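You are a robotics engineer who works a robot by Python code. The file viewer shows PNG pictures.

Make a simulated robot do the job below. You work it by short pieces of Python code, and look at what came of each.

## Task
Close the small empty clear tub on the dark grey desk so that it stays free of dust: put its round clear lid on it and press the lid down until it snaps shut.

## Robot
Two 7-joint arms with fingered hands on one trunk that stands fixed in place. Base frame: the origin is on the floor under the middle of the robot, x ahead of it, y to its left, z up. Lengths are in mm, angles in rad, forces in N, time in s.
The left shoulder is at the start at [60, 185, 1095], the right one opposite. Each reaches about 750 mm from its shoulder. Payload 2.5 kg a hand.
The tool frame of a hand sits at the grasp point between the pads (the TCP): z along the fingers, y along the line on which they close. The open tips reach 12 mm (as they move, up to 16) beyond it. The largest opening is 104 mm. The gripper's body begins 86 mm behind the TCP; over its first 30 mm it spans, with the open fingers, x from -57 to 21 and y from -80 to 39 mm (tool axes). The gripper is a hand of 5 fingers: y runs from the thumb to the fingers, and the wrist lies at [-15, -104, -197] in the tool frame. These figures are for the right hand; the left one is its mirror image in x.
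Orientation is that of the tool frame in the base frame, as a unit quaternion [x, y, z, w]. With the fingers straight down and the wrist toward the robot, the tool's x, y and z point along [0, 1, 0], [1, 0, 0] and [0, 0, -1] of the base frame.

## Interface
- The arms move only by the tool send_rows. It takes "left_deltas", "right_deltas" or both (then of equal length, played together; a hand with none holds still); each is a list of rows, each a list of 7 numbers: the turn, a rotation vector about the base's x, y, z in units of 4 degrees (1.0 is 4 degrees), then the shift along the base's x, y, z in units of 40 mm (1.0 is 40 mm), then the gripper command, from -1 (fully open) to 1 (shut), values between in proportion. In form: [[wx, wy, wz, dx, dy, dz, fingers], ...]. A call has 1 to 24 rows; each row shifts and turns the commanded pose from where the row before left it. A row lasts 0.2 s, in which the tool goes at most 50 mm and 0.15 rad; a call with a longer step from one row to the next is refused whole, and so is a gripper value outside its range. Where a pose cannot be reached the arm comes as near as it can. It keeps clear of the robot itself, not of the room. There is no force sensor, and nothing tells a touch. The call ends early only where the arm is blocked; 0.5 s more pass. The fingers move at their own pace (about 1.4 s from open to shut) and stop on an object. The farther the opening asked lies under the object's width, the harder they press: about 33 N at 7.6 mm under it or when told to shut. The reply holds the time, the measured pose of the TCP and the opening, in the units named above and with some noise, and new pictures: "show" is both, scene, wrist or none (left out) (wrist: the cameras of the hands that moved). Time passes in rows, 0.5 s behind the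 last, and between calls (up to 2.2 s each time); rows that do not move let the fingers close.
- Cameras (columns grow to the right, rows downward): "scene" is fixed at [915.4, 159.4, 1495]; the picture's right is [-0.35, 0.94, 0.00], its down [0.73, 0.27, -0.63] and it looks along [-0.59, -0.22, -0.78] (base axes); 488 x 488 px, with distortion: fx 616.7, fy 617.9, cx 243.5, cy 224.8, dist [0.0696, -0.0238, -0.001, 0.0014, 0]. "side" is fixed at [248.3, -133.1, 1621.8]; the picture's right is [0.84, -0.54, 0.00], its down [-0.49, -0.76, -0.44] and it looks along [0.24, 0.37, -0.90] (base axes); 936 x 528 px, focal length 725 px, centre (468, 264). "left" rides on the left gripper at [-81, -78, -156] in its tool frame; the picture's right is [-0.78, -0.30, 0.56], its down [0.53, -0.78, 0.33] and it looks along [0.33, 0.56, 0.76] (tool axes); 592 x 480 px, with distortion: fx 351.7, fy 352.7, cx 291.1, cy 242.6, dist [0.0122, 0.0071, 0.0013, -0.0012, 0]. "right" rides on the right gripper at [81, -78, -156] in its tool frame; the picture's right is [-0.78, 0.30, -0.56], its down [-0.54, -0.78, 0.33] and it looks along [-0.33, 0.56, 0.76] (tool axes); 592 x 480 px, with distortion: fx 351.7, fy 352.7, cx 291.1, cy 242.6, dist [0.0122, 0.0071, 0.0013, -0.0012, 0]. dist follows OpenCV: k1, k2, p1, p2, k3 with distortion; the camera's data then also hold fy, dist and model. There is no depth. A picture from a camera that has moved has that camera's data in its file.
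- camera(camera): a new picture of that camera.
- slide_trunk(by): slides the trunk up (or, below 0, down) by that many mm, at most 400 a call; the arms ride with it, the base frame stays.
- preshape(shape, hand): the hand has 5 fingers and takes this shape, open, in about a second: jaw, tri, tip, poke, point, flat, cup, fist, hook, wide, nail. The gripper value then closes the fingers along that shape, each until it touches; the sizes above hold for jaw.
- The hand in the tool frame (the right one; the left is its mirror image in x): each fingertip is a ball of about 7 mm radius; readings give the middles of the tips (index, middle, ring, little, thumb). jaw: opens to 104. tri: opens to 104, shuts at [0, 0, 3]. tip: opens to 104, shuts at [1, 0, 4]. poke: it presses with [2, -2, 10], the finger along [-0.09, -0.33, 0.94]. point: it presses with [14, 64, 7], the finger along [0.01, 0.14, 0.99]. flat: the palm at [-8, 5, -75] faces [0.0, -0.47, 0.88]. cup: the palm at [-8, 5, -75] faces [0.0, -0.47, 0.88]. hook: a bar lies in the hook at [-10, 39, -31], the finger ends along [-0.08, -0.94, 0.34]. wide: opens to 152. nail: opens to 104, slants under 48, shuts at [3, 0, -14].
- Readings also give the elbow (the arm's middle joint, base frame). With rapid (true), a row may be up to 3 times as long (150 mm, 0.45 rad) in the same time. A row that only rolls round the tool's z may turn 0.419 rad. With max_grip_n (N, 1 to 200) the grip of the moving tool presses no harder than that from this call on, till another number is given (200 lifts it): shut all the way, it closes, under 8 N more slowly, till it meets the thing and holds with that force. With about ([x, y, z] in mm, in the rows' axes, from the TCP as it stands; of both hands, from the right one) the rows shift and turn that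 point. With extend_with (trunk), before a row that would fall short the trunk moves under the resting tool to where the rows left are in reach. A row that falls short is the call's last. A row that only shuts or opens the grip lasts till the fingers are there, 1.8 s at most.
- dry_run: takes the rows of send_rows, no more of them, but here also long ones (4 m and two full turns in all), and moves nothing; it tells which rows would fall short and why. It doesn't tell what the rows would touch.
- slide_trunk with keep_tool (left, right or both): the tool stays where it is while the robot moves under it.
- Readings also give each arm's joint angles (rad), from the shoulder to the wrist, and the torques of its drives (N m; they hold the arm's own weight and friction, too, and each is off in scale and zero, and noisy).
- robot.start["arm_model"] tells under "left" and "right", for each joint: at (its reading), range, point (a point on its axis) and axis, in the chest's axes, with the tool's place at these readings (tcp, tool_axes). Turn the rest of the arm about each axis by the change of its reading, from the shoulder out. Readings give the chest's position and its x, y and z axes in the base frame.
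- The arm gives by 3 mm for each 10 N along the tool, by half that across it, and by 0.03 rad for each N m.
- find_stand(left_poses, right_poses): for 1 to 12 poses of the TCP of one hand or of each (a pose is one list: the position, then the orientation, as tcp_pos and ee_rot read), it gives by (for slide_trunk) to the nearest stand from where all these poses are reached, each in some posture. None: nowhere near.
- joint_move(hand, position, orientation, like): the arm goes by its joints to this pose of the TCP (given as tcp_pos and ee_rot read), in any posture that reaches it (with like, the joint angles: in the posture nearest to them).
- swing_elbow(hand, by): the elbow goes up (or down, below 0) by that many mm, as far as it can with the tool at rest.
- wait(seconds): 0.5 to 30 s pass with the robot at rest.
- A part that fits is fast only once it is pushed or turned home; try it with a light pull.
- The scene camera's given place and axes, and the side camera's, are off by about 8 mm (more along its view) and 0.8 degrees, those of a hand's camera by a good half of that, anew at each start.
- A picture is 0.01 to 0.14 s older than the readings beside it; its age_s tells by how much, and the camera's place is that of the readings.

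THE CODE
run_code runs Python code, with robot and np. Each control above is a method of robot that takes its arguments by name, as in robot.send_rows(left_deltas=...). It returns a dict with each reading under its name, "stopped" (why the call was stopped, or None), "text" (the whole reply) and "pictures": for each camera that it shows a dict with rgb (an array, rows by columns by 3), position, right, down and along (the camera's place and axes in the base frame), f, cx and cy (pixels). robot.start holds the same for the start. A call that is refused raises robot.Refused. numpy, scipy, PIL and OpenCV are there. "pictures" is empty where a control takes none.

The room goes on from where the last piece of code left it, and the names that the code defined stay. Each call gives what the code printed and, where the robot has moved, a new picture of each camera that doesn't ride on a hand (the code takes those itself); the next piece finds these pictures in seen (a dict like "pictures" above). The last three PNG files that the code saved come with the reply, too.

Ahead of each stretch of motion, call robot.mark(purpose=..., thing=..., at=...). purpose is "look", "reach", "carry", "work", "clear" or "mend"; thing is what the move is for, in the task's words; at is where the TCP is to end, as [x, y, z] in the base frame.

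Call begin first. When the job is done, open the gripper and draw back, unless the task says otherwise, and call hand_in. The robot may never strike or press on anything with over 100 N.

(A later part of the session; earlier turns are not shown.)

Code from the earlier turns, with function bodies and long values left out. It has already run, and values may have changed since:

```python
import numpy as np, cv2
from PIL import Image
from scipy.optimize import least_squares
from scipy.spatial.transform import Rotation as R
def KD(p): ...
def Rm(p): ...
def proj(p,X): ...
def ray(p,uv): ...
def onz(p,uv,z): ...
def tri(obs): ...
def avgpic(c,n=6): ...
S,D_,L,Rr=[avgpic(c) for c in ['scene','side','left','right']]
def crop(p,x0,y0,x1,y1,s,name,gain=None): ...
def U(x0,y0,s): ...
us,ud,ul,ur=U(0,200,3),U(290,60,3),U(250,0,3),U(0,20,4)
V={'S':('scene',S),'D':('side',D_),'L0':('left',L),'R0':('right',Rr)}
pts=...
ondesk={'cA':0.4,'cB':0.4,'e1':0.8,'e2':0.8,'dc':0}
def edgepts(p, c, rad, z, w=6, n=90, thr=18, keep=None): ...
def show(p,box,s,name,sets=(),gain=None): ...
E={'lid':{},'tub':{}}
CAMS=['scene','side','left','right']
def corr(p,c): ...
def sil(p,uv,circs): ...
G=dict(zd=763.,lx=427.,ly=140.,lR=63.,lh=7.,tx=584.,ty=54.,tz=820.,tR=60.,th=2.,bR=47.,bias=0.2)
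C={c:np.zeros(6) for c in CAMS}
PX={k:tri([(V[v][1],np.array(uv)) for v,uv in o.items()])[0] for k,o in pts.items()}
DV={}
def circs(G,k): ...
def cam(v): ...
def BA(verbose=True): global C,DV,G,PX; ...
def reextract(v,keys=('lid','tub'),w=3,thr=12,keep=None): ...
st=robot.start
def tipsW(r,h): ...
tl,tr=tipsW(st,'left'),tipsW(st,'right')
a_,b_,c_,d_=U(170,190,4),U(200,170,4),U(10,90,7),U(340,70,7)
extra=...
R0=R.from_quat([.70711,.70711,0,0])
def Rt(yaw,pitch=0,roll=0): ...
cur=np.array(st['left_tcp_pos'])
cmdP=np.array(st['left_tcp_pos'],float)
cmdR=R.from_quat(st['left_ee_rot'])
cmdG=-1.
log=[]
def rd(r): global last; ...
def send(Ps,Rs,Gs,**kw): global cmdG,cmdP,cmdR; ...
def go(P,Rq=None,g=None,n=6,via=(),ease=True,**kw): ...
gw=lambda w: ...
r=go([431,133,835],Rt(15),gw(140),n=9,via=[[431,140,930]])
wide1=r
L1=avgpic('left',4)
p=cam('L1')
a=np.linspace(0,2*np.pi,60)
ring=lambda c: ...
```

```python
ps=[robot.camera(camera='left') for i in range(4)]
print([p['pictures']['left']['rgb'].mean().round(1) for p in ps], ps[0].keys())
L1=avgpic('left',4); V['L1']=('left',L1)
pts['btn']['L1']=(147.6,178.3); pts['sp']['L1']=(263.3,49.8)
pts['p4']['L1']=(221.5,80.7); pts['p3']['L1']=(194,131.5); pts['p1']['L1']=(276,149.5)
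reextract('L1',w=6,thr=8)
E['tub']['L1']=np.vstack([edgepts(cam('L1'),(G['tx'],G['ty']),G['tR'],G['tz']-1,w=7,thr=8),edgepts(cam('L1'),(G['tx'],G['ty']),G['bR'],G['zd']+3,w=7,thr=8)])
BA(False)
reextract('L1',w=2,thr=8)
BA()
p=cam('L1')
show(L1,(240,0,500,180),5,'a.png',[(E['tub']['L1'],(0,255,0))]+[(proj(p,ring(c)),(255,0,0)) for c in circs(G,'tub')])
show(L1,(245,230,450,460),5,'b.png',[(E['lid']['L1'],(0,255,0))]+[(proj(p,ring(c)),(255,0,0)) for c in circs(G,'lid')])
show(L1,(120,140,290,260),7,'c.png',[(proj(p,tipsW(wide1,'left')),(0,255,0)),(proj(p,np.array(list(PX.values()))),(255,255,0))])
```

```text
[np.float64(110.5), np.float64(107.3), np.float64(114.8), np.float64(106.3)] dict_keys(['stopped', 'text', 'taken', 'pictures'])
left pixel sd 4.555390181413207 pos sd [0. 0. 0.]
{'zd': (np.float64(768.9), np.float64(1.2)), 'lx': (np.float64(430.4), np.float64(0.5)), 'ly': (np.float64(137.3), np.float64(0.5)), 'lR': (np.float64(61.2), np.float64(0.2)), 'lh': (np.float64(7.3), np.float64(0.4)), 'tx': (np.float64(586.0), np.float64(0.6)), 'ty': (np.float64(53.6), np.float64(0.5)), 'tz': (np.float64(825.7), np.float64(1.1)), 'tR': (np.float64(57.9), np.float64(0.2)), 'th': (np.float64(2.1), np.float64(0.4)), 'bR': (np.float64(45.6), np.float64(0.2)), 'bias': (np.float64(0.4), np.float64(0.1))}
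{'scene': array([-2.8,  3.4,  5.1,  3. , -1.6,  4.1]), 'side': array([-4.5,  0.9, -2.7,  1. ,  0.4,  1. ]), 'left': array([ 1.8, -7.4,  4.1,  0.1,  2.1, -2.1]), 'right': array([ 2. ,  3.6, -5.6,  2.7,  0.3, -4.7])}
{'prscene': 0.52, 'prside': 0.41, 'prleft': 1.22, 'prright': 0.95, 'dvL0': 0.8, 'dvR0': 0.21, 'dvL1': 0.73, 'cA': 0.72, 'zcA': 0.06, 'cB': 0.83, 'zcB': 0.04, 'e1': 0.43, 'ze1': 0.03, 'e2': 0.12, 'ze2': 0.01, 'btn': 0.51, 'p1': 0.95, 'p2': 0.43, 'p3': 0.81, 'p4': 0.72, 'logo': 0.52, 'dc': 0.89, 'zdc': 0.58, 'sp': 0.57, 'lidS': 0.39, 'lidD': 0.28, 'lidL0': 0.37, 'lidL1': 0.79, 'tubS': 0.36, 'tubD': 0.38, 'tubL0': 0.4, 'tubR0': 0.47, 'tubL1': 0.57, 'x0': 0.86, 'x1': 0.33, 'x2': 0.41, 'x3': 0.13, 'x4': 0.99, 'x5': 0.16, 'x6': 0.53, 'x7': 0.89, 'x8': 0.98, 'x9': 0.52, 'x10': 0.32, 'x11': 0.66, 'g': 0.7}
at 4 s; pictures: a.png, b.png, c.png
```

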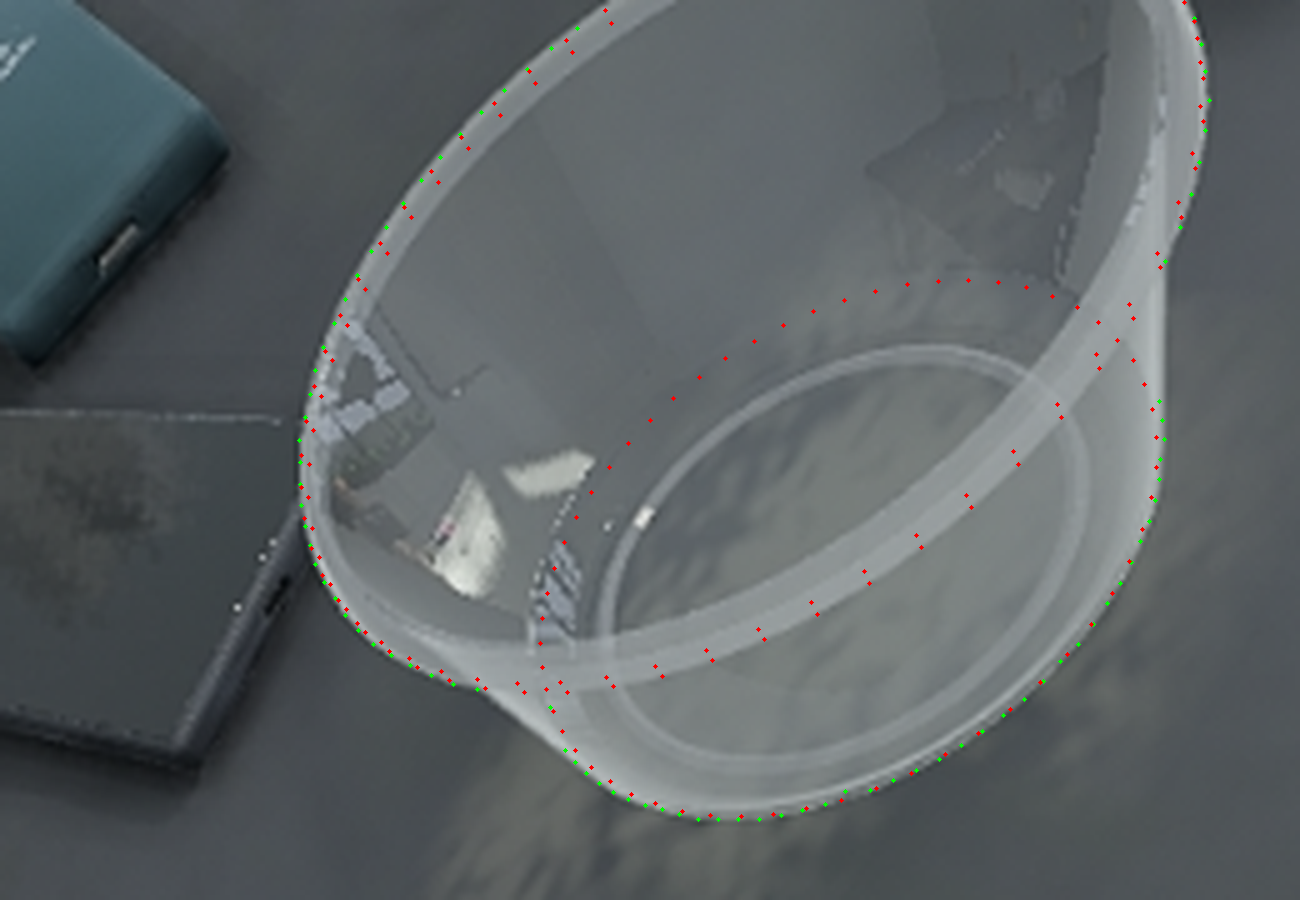

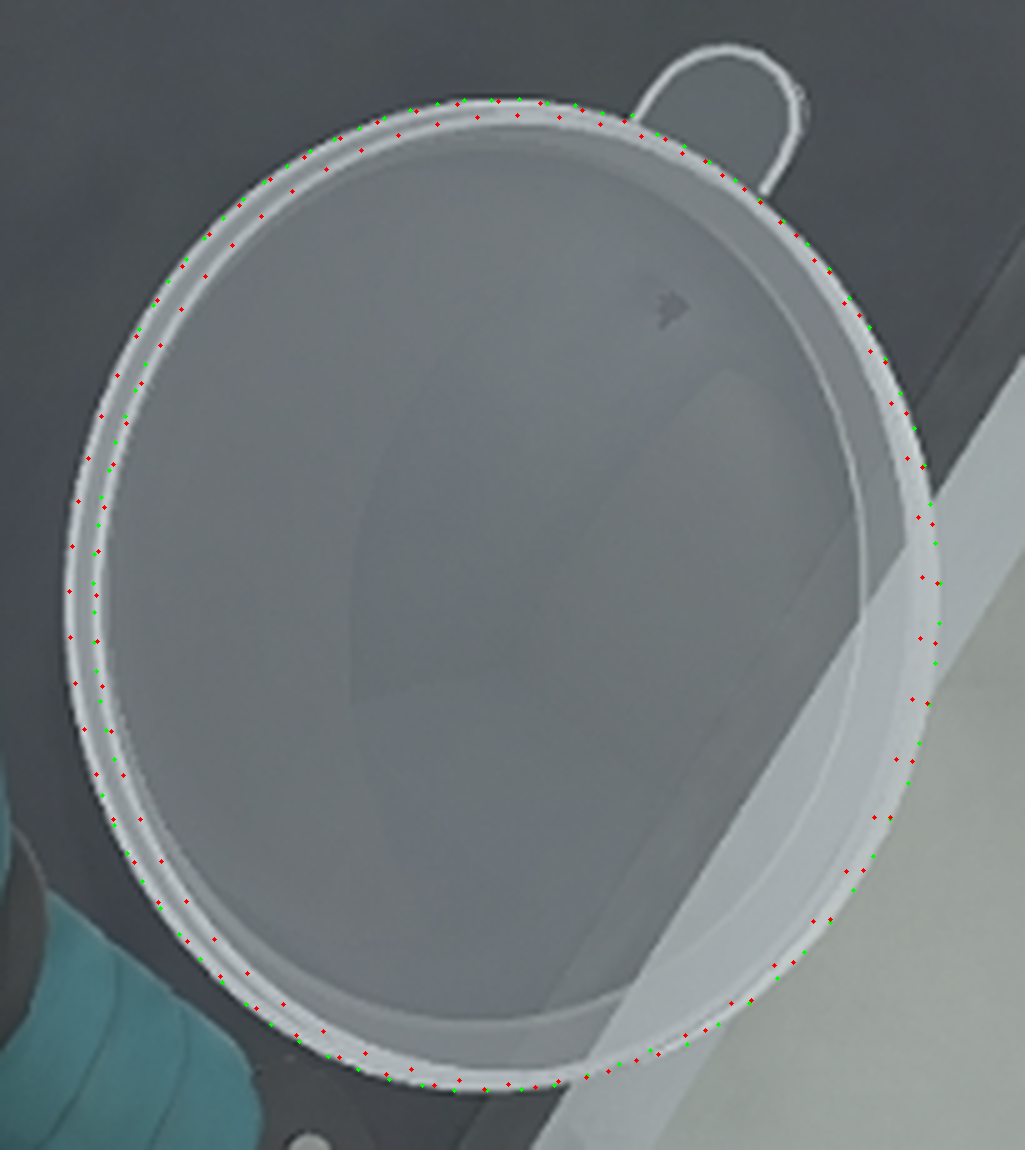

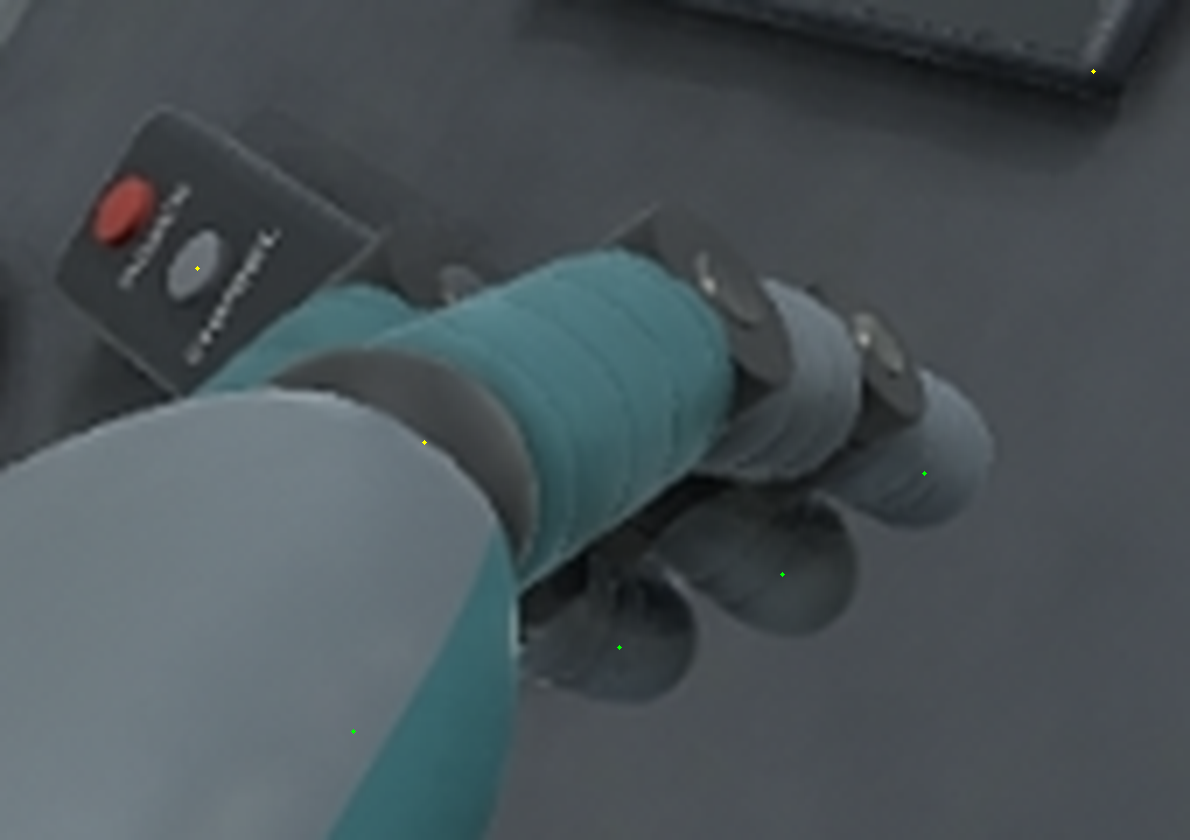

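```python
S1=avgpic('scene',4); D1=avgpic('side',4)
t1=tipsW(wide1,'left'); e_=U(120,140,7)
extra=extra[:12]+[('L1',t1[0],e_(918,450),1.3),('L1',t1[1],e_(793,571),1.3),('L1',t1[2],e_(631,640),1.3)]
reextract('L1',keys=('lid',),w=1,thr=8)
e=E['lid']['L1']; E['lid']['L1']=e[np.abs(sil(cam('L1'),e,circs(G,'lid')))<1.5]
BA()
def ball(p,X,r=7,n=24):
    d=X-p['position']; d/=np.linalg.norm(d); u=np.cross(d,[0,0,1.]); u/=np.linalg.norm(u); v=np.cross(d,u)
    a=np.linspace(0,2*np.pi,n,endpoint=False)
    return proj(p,X+r*(np.cos(a)[:,None]*u+np.sin(a)[:,None]*v))
show(S1,(340,280,420,345),14,'a.png',[(ball(cam('S'),x),(255,0,0)) for x in t1],gain=(20,170))
Image.fromarray(np.hstack([show(D1,(490,225,545,285),13,None,[(ball(cam('D'),x),(255,0,0)) for x in t1],gain=(20,200)),show(D1,(415,320,455,380),13,None,[(ball(cam('D'),x),(255,0,0)) for x in t1],gain=(20,240))])).save('b.png')
show(L1,(180,170,280,255),12,'c.png',[(ball(cam('L1'),x),(255,0,0)) for x in t1],gain=(20,170))
```

```text
scene pixel sd 0.614584763305883 pos sd [0. 0. 0.]
side pixel sd 0.6423564279553651 pos sd [0. 0. 0.]
{'zd': (np.float64(769.0), np.float64(0.9)), 'lx': (np.float64(429.9), np.float64(0.5)), 'ly': (np.float64(137.5), np.float64(0.5)), 'lR': (np.float64(61.2), np.float64(0.2)), 'lh': (np.float64(7.4), np.float64(0.5)), 'tx': (np.float64(585.5), np.float64(0.6)), 'ty': (np.float64(53.8), np.float64(0.4)), 'tz': (np.float64(825.7), np.float64(0.8)), 'tR': (np.float64(57.9), np.float64(0.2)), 'th': (np.float64(2.0), np.float64(0.4)), 'bR': (np.float64(45.7), np.float64(0.2)), 'bias': (np.float64(0.4), np.float64(0.1))}
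{'scene': array([-2.7,  3.3,  5.4,  3.3, -1.4,  3.3]), 'side': array([-3.6,  0.5, -2.9,  0.5, -1.2,  1. ]), 'left': array([ 1.6, -7.3,  3.8, -1.3,  2.5, -2.2]), 'right': array([ 2.1,  3.5, -5.9,  2.5, -0.3, -5.7])}
{'prscene': 0.51, 'prside': 0.34, 'prleft': 1.22, 'prright': 1.0, 'dvL0': 0.79, 'dvR0': 0.23, 'dvL1': 0.71, 'cA': 0.71, 'zcA': 0.03, 'cB': 0.82, 'zcB': 0.08, 'e1': 0.42, 'ze1': 0.03, 'e2': 0.1, 'ze2': 0.01, 'btn': 0.58, 'p1': 0.96, 'p2': 0.43, 'p3': 0.83, 'p4': 0.74, 'logo': 0.52, 'dc': 0.88, 'zdc': 0.63, 'sp': 0.6, 'lidS': 0.38, 'lidD': 0.28, 'lidL0': 0.37, 'lidL1': 0.42, 'tubS': 0.36, 'tubD': 0.38, 'tubL0': 0.4, 'tubR0': 0.47, 'tubL1': 0.56, 'x0': 0.91, 'x1': 0.12, 'x2': 0.63, 'x3': 0.26, 'x4': 1.07, 'x5': 0.2, 'x6': 0.57, 'x7': 0.84, 'x8': 1.11, 'x9': 0.73, 'x10': 0.2, 'x11': 0.52, 'x12': 1.47, 'x13': 0.68, 'x14': 0.78, 'g': 0.69}
at 4 s; pictures: a.png, b.png, c.png
```

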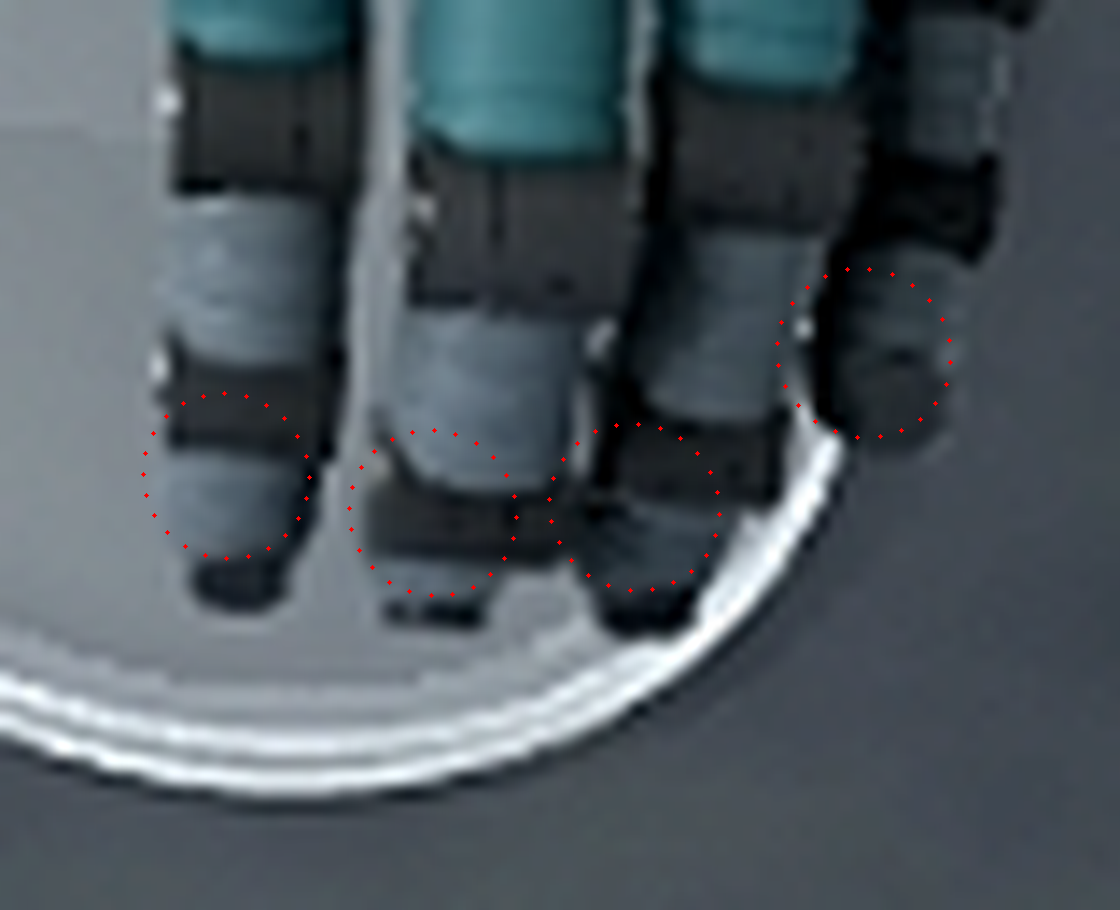

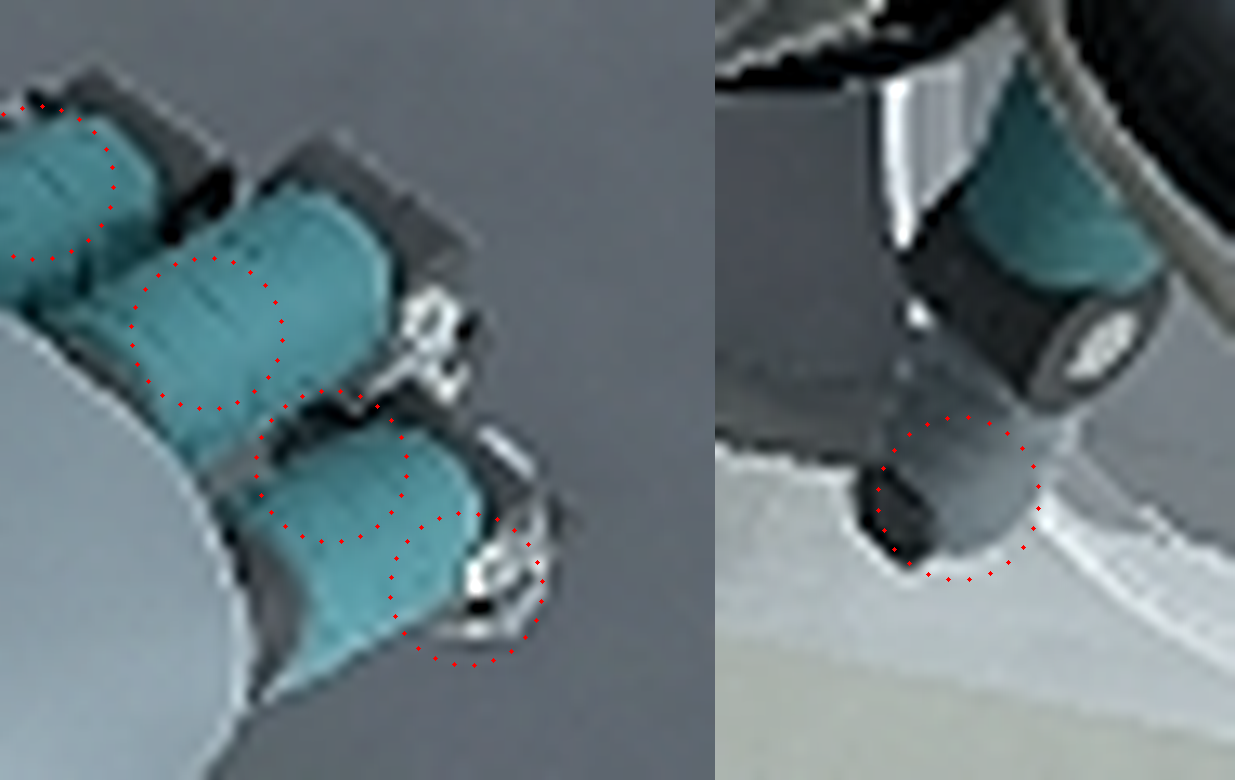

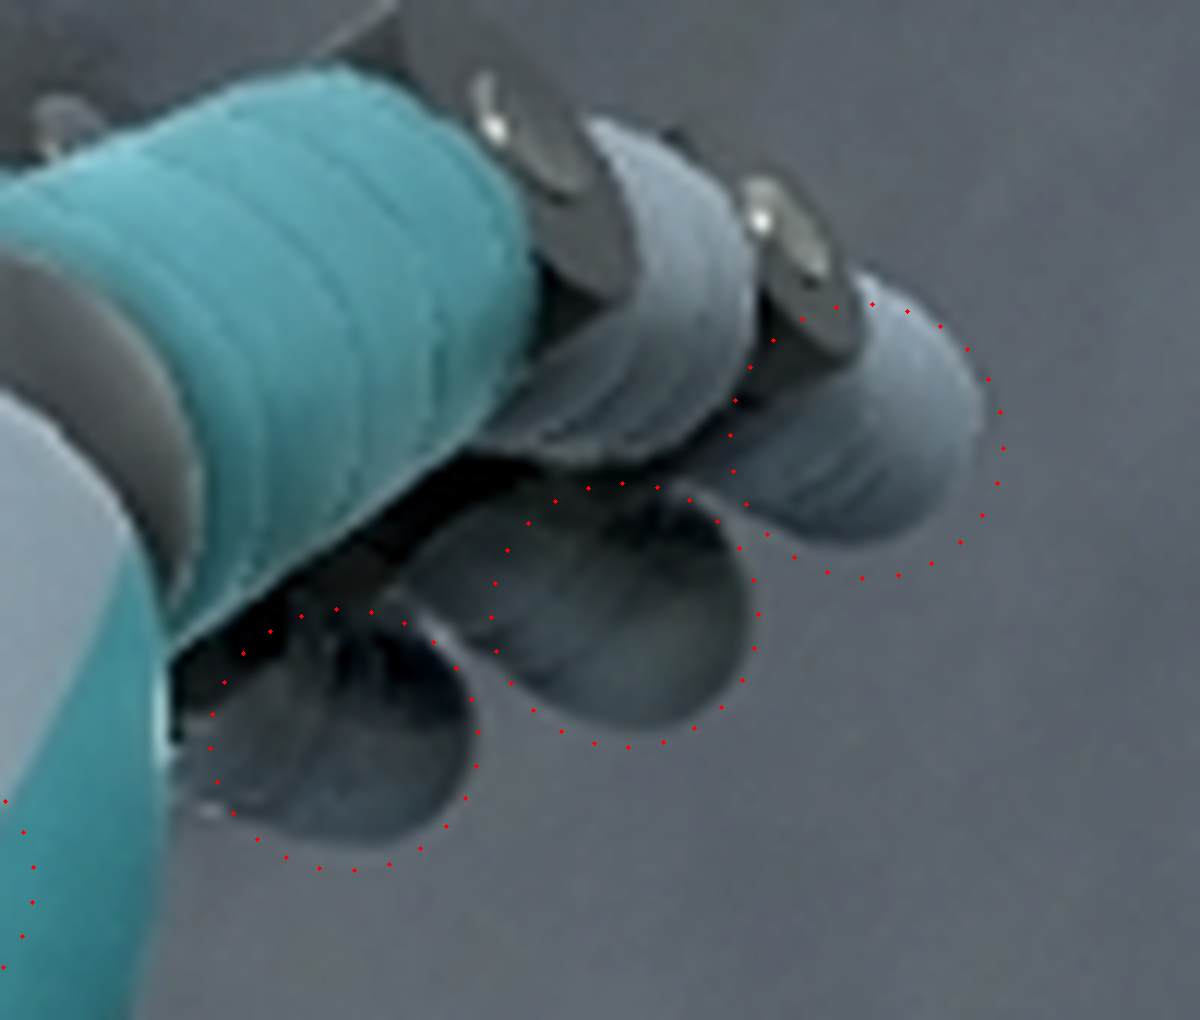

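```python
robot.mark(purpose='reach',thing='round clear lid',at=[432,134,773])
r=go([433.0,134.4,776.5],Rt(15,-1.2),gw(132),n=6); wide2=r
L2=avgpic('left',4); V['L2']=('left',L2); S2=avgpic('scene',4); D2=avgpic('side',4)
t2=tipsW(r,'left'); p=cam('L2')
show(L2,(0,0,592,480),2,'a.png',[(proj(p,ring(c)),(255,0,0)) for c in circs(G,'lid')]+[(ball(p,x),(0,255,0)) for x in t2])
show(S2,(300,250,420,360),10,'b.png',[(ball(cam('S'),x),(255,0,0)) for x in t2],gain=(20,190))
show(D2,(400,250,560,400),7,'c.png',[(ball(cam('D'),x),(255,0,0)) for x in t2],gain=(20,240))
```

```text
t 5.2 stopped None tcp [431.6, 133.1, 775.7] cmd [433.  134.4 776.5] rot err deg [-0.16  0.03 -0.05] w 131.7
 tips tool [[-6.4, 71.5, -6.2], [11.0, 73.4, -4.7], [28.1, 73.6, -8.7], [42.7, 69.4, -27.1], [-0.3, -73.2, -7.3]]
 tips base [[502.2, 145.3, 783.3], [499.6, 162.7, 781.8], [495.3, 179.2, 785.8], [487.1, 192.2, 804.0], [360.8, 113.9, 781.6]]
 q [0.808, 0.745, -1.199, 2.108, 0.347, -1.602, 1.438] tau [11.08, 1.81, 2.99, 4.02, -0.72, 0.23, -0.02] chest [4.5, -0.5, 1096.4]
left pixel sd 3.451838587624777 pos sd [0. 0. 0.]
scene pixel sd 0.6146614848950466 pos sd [0. 0. 0.]
side pixel sd 0.6421095616073434 pos sd [0. 0. 0.]
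at 5 s; pictures: scene, side, a.png, b.png, c.png
```

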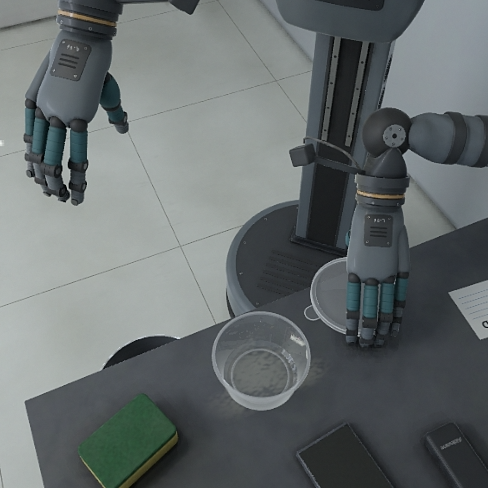

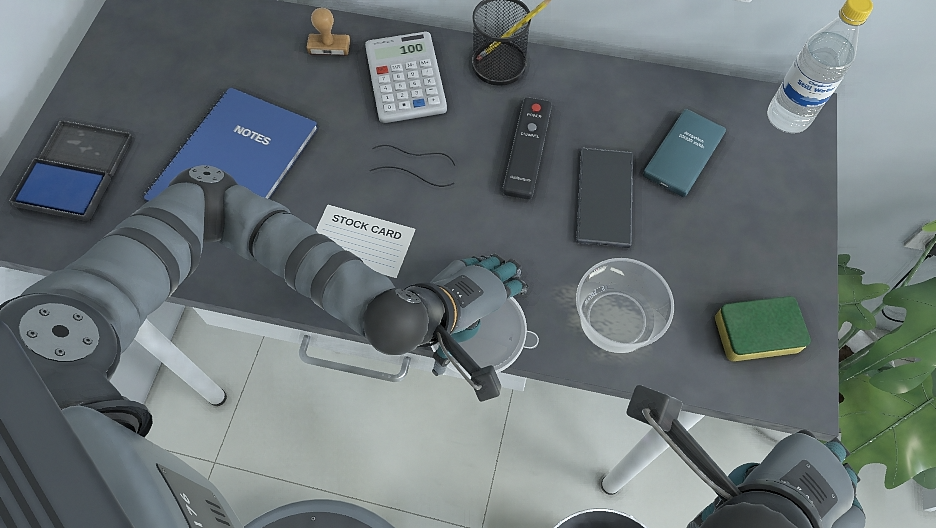

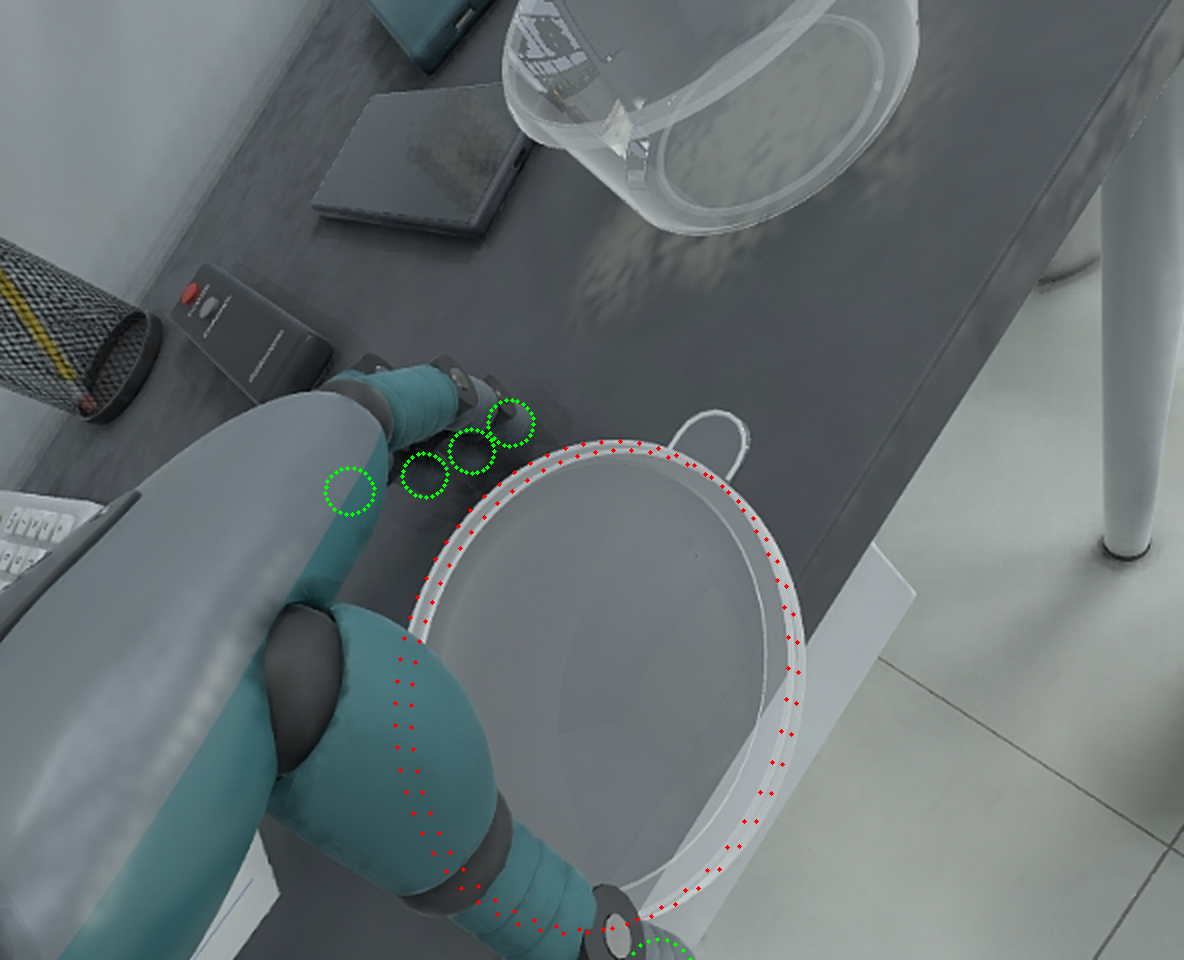

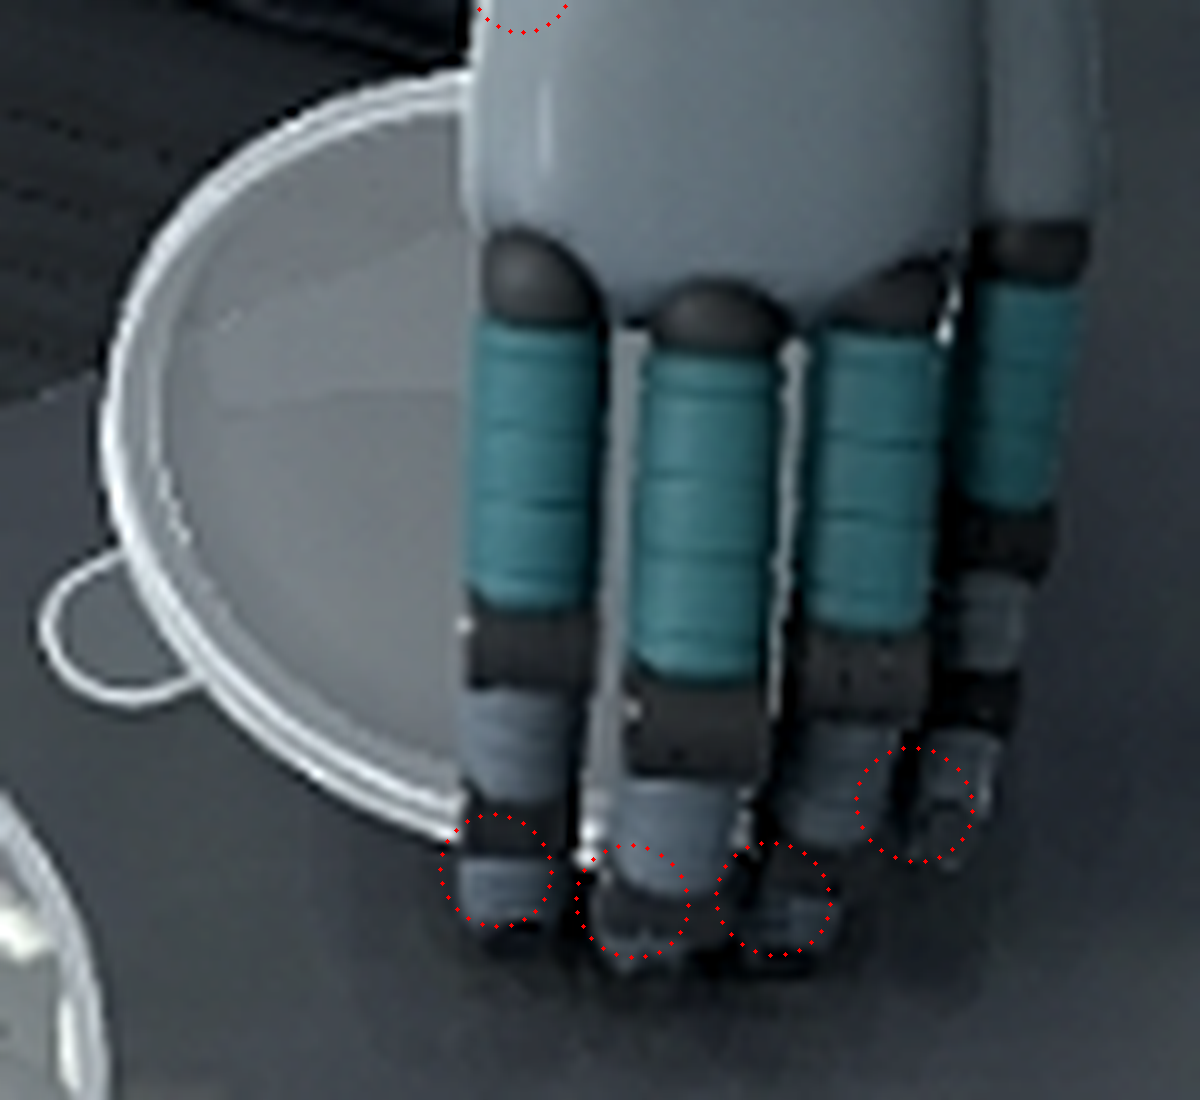

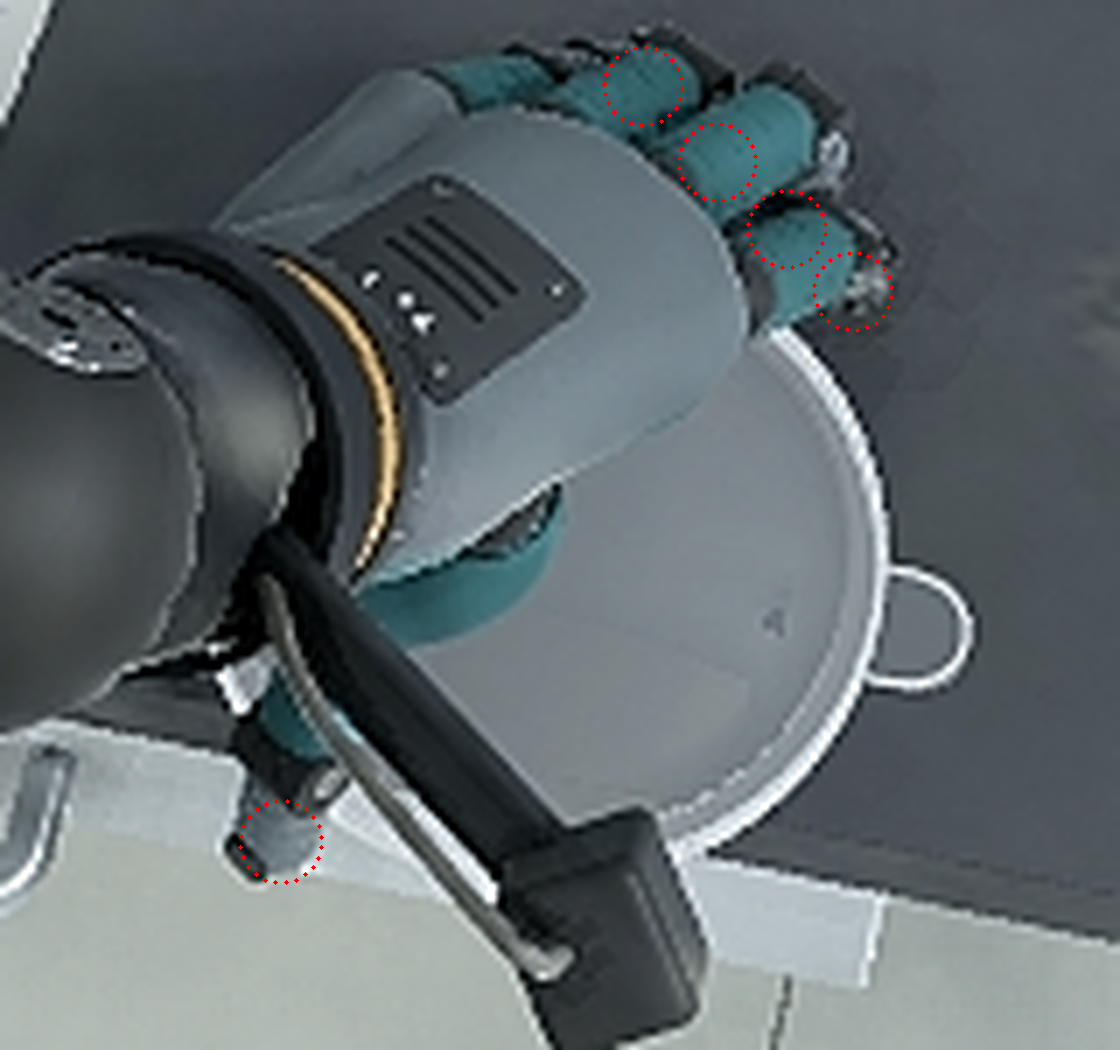

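```python
f_=U(0,0,2)
pts['btn']['L2']=f_(209,307); pts['logo']['L2']=f_(267,355); pts['p4']['L2']=f_(373,95); pts['p3']['L2']=f_(314,204); pts['p1']['L2']=f_(474,222)
p=cam('L2')
keepL=lambda P,a: not (P[0]<320 and P[1]>312) and P[1]<452
E['lid']['L2']=edgepts(p,(G['lx'],G['ly']),G['lR']+.5,G['zd']+G['lh'],w=3.5,thr=8,keep=lambda P,a:keepL(P,a) and P[0]<345)
E['lid']['L2']=np.vstack([E['lid']['L2'],edgepts(p,(G['lx'],G['ly']),G['lR']+.8,G['zd'],w=3,thr=6,keep=lambda P,a:keepL(P,a) and P[0]>365)])
reextract('L2',keys=('tub',),w=4,thr=8)
g_=U(300,250,10); h_=U(340,280,14); i_=U(415,320,13); j_=U(400,250,7)
extra=extra[:15]+[('S',t2[0],g_(505,885),.8),('S',t1[0],h_(238,500),.8),('D',t1[4],i_(952-715,477),.8),('D',t2[4],j_(278,835),.8)]
BA()
p=cam('L2')
show(L2,(190,160,420,480),4,'a.png',[(E['lid']['L2'],(0,255,0))]+[(proj(p,ring(c)),(255,0,0)) for c in circs(G,'lid')]+[(ball(p,x),(0,255,255)) for x in t2],gain=(20,200))
show(L2,(185,170,300,275),10,'b.png',[(ball(p,x),(0,255,255)) for x in t2],gain=(10,140))
show(L2,(240,0,470,130),5,'c.png',[(E['tub']['L2'],(0,255,0))]+[(proj(p,ring(c)),(255,0,0)) for c in circs(G,'tub')])
print(DV)
print('tips radial',np.linalg.norm(t2[:,:2]-[G['lx'],G['ly']],axis=1),'height',t2[:,2]-G['zd'])
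```

```text
{'zd': (np.float64(770.3), np.float64(0.6)), 'lx': (np.float64(429.1), np.float64(0.3)), 'ly': (np.float64(136.3), np.float64(0.4)), 'lR': (np.float64(61.3), np.float64(0.1)), 'lh': (np.float64(7.1), np.float64(0.3)), 'tx': (np.float64(584.8), np.float64(0.4)), 'ty': (np.float64(53.2), np.float64(0.3)), 'tz': (np.float64(826.6), np.float64(0.6)), 'tR': (np.float64(58.0), np.float64(0.1)), 'th': (np.float64(2.0), np.float64(0.3)), 'bR': (np.float64(45.9), np.float64(0.1)), 'bias': (np.float64(0.3), np.float64(0.1))}
{'scene': array([-2.6,  3.4,  6.2,  4.7, -2.5,  1.3]), 'side': array([-2.1, -0.8, -3.4, -1.8, -3. , -0.6]), 'left': array([ 1.1, -7.7,  2.7, -3.6,  4.5, -3.4]), 'right': array([ 1.8,  3.6, -5.9,  2.9,  1. , -6.5])}
{'prscene': 0.55, 'prside': 0.31, 'prleft': 1.34, 'prright': 1.05, 'dvL0': 0.93, 'dvR0': 0.26, 'dvL1': 0.84, 'dvL2': 0.58, 'cA': 0.72, 'zcA': 0.1, 'cB': 0.8, 'zcB': 0.03, 'e1': 0.46, 'ze1': 0.03, 'e2': 0.15, 'ze2': 0.01, 'btn': 0.61, 'p1': 1.25, 'p2': 0.4, 'p3': 1.03, 'p4': 0.85, 'logo': 0.84, 'dc': 1.07, 'zdc': 0.69, 'sp': 0.54, 'lidS': 0.44, 'lidD': 0.28, 'lidL0': 0.38, 'lidL1': 0.45, 'lidL2': 0.45, 'tubS': 0.36, 'tubD': 0.38, 'tubL0': 0.38, 'tubR0': 0.46, 'tubL1': 0.54, 'tubL2': 0.72, 'x0': 1.2, 'x1': 0.23, 'x2': 0.56, 'x3': 0.16, 'x4': 1.06, 'x5': 0.18, 'x6': 0.56, 'x7': 0.86, 'x8': 0.67, 'x9': 0.64, 'x10': 0.52, 'x11': 0.41, 'x12': 1.47, 'x13': 0.75, 'x14': 0.78, 'x15': 0.51, 'x16': 0.65, 'x17': 0.86, 'x18': 0.33, 'g': 0.25}
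{'L0': array([-0.36399681, -0.82625378,  0.17209053,  0.87075715,  0.11707443,
       -1.82778994]), 'R0': array([ 0.05921242,  0.1207112 , -0.07621959,  0.33670433,  0.12134068,
       -0.75162342]), 'L1': array([ 0.85884009,  0.40403218, -0.16102747, -0.34627472,  0.95254293,
        0.30516443]), 'L2': array([-0.45841243,  0.16634763,  0.02264008, -0.93987599, -0.54251289,
        1.12660517])}
tips radial [73.6291748  75.20926578 78.84129607 80.50730151 71.87855589] height [13.06339944 11.556163   15.51524796 33.79157309 11.30680731]
at 5 s; pictures: a.png, b.png, c.png
```

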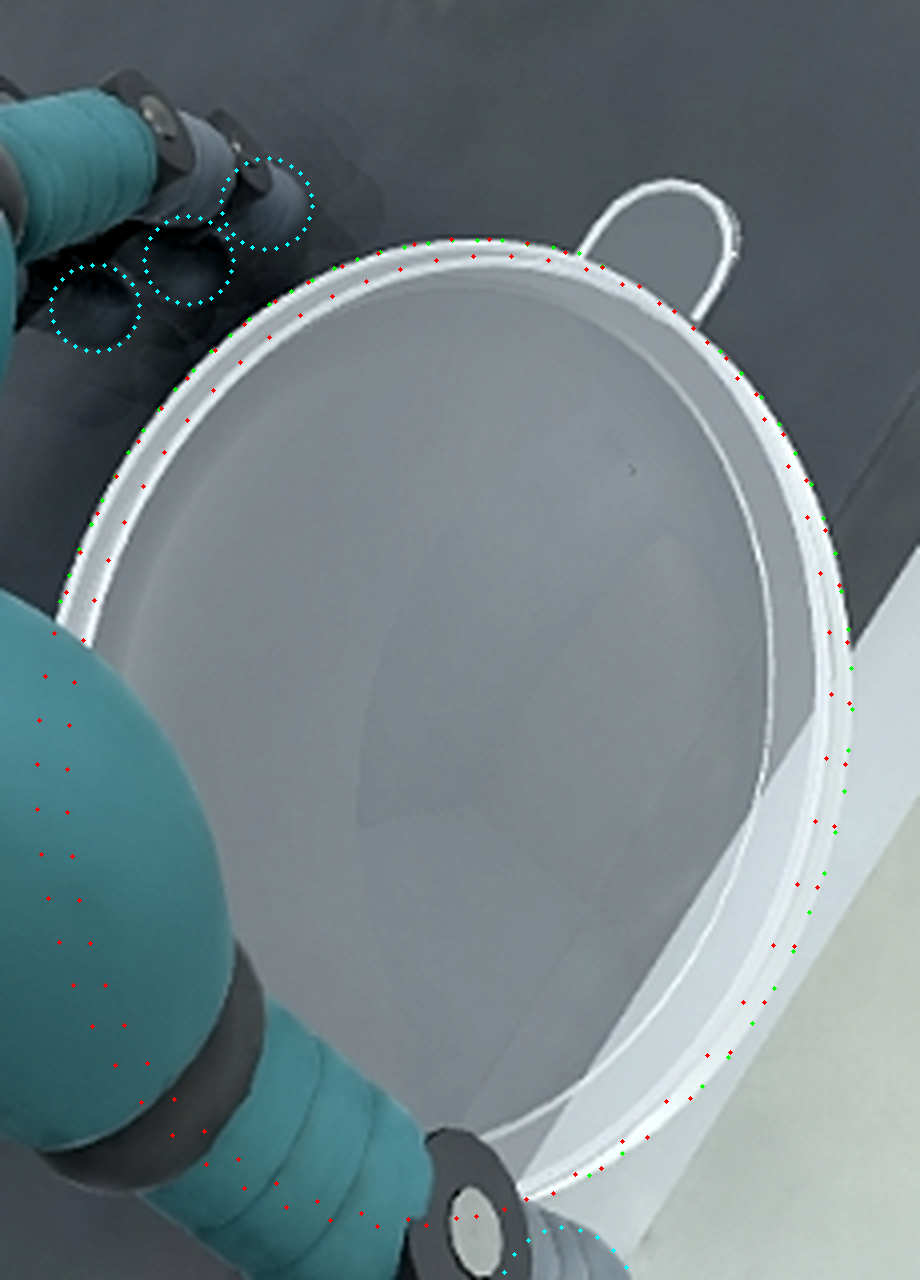

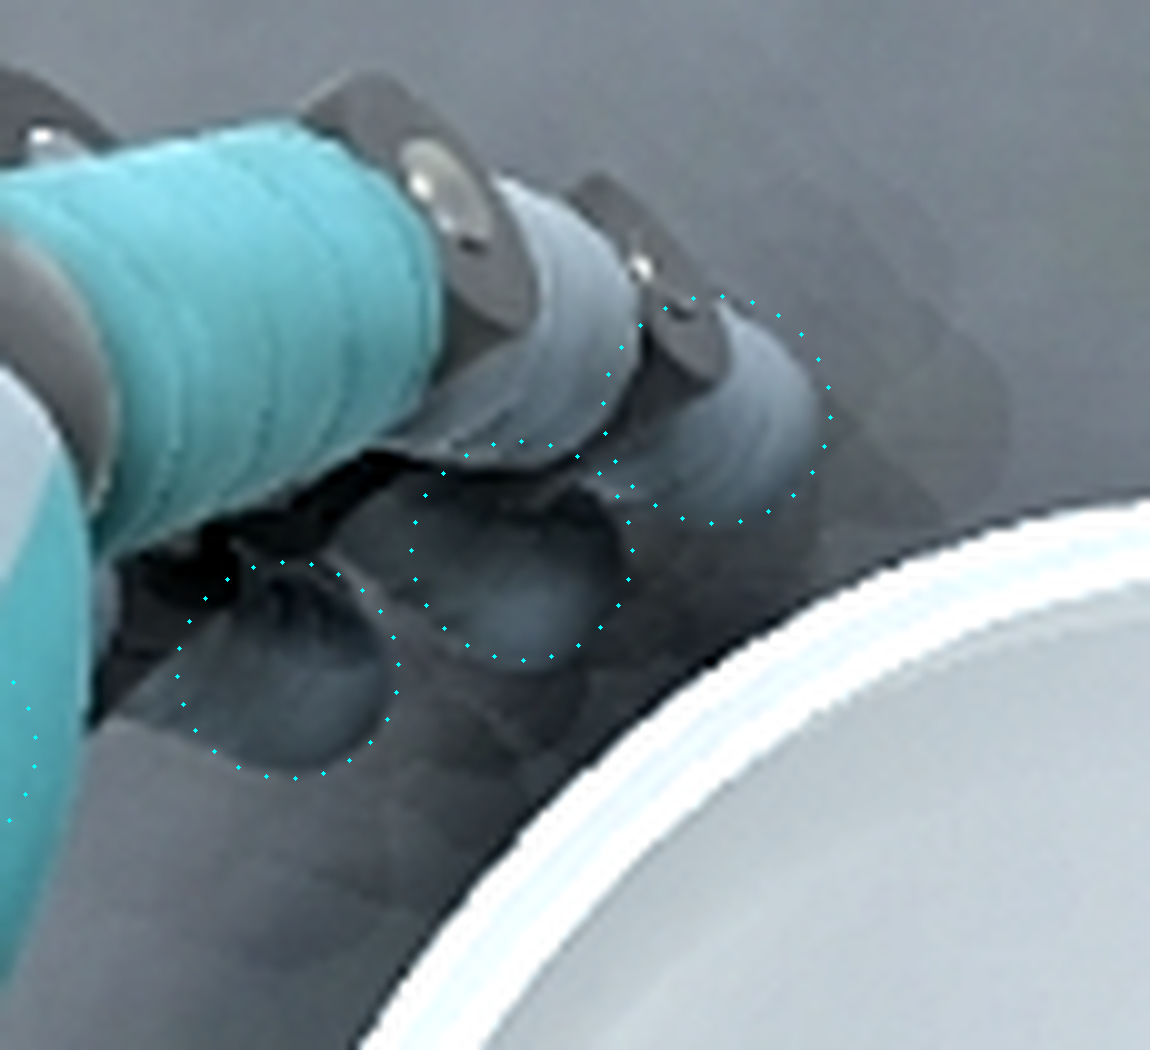

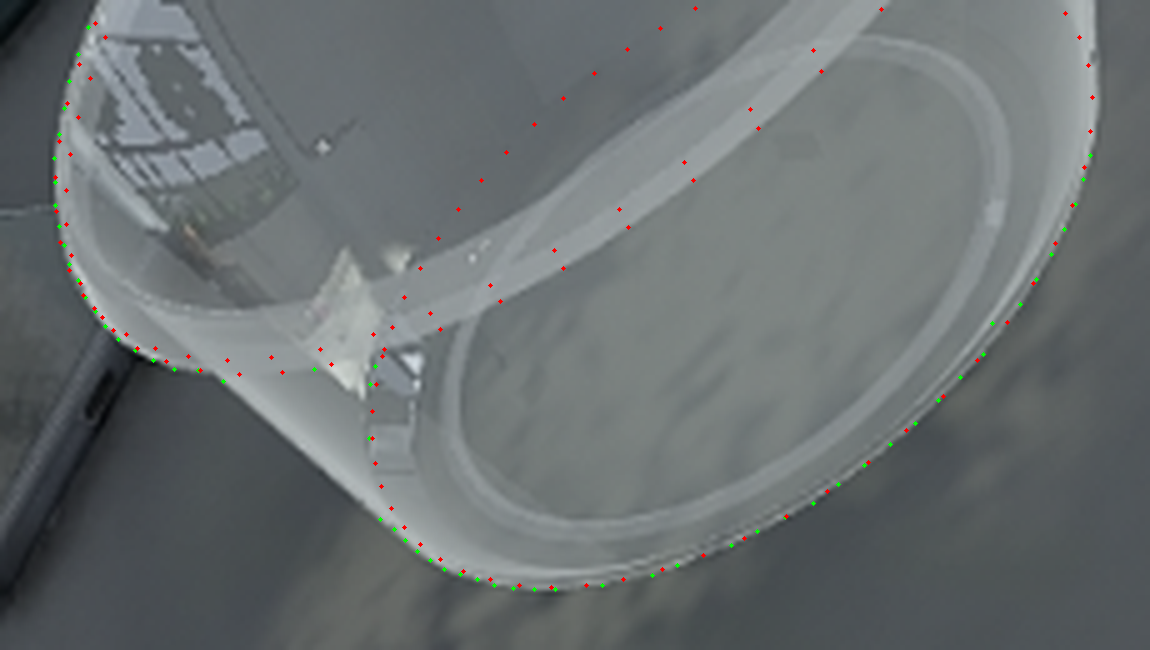

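```python
robot.mark(purpose='reach',thing='round clear lid',at=[430,133,773])
P=cmdP+[-1.2,-0.3,-2.3]
r=send([P]*4,[cmdR]*4,[gw(128),gw(120),gw(111),gw(111)],max_grip_n=10); grip=r
L3=avgpic('left',4); V3=corr(L3,C['left']); t3=tipsW(r,'left')
show(L3,(190,160,420,480),4,'a.png',[(proj(V3,ring(c)),(255,0,0)) for c in circs(G,'lid')]+[(ball(V3,x,6.5),(0,255,255)) for x in t3],gain=(20,200))
show(L3,(185,170,300,275),10,'b.png',[],gain=(10,190))
print('tips radial',np.linalg.norm(t3[:,:2]-[G['lx'],G['ly']],axis=1),'height',t3[:,2]-G['zd'])
```

```text
t 6.9 stopped None tcp [430.7, 134.1, 776.1] cmd [431.8 134.1 774.2] rot err deg [-0.21 -0.22 -0.21] w 117.2
 tips tool [[-5.2, 65.4, -1.5], [11.4, 66.9, 0.5], [27.8, 62.9, -1.0], [43.3, 57.6, -19.9], [-1.0, -66.0, -2.8]]
 tips base [[495.2, 145.8, 779.2], [492.5, 162.2, 777.1], [484.4, 177.0, 778.5], [474.8, 190.6, 797.2], [367.1, 116.3, 777.3]]
 q [0.803, 0.747, -1.201, 2.11, 0.339, -1.6, 1.442] tau [9.57, 2.08, 2.53, 2.69, -0.28, 0.04, -0.07] chest [2.6, -0.5, 1095.9]
left pixel sd 2.0267059795394244 pos sd [0. 0. 0.]
tips radial [66.75595451 68.4281008  68.63569614 70.99772184 65.18444727] height [ 8.91503833  6.87644378  8.20758347 26.90696036  7.08636915]
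at 7 s; pictures: scene, side, a.png, b.png
```

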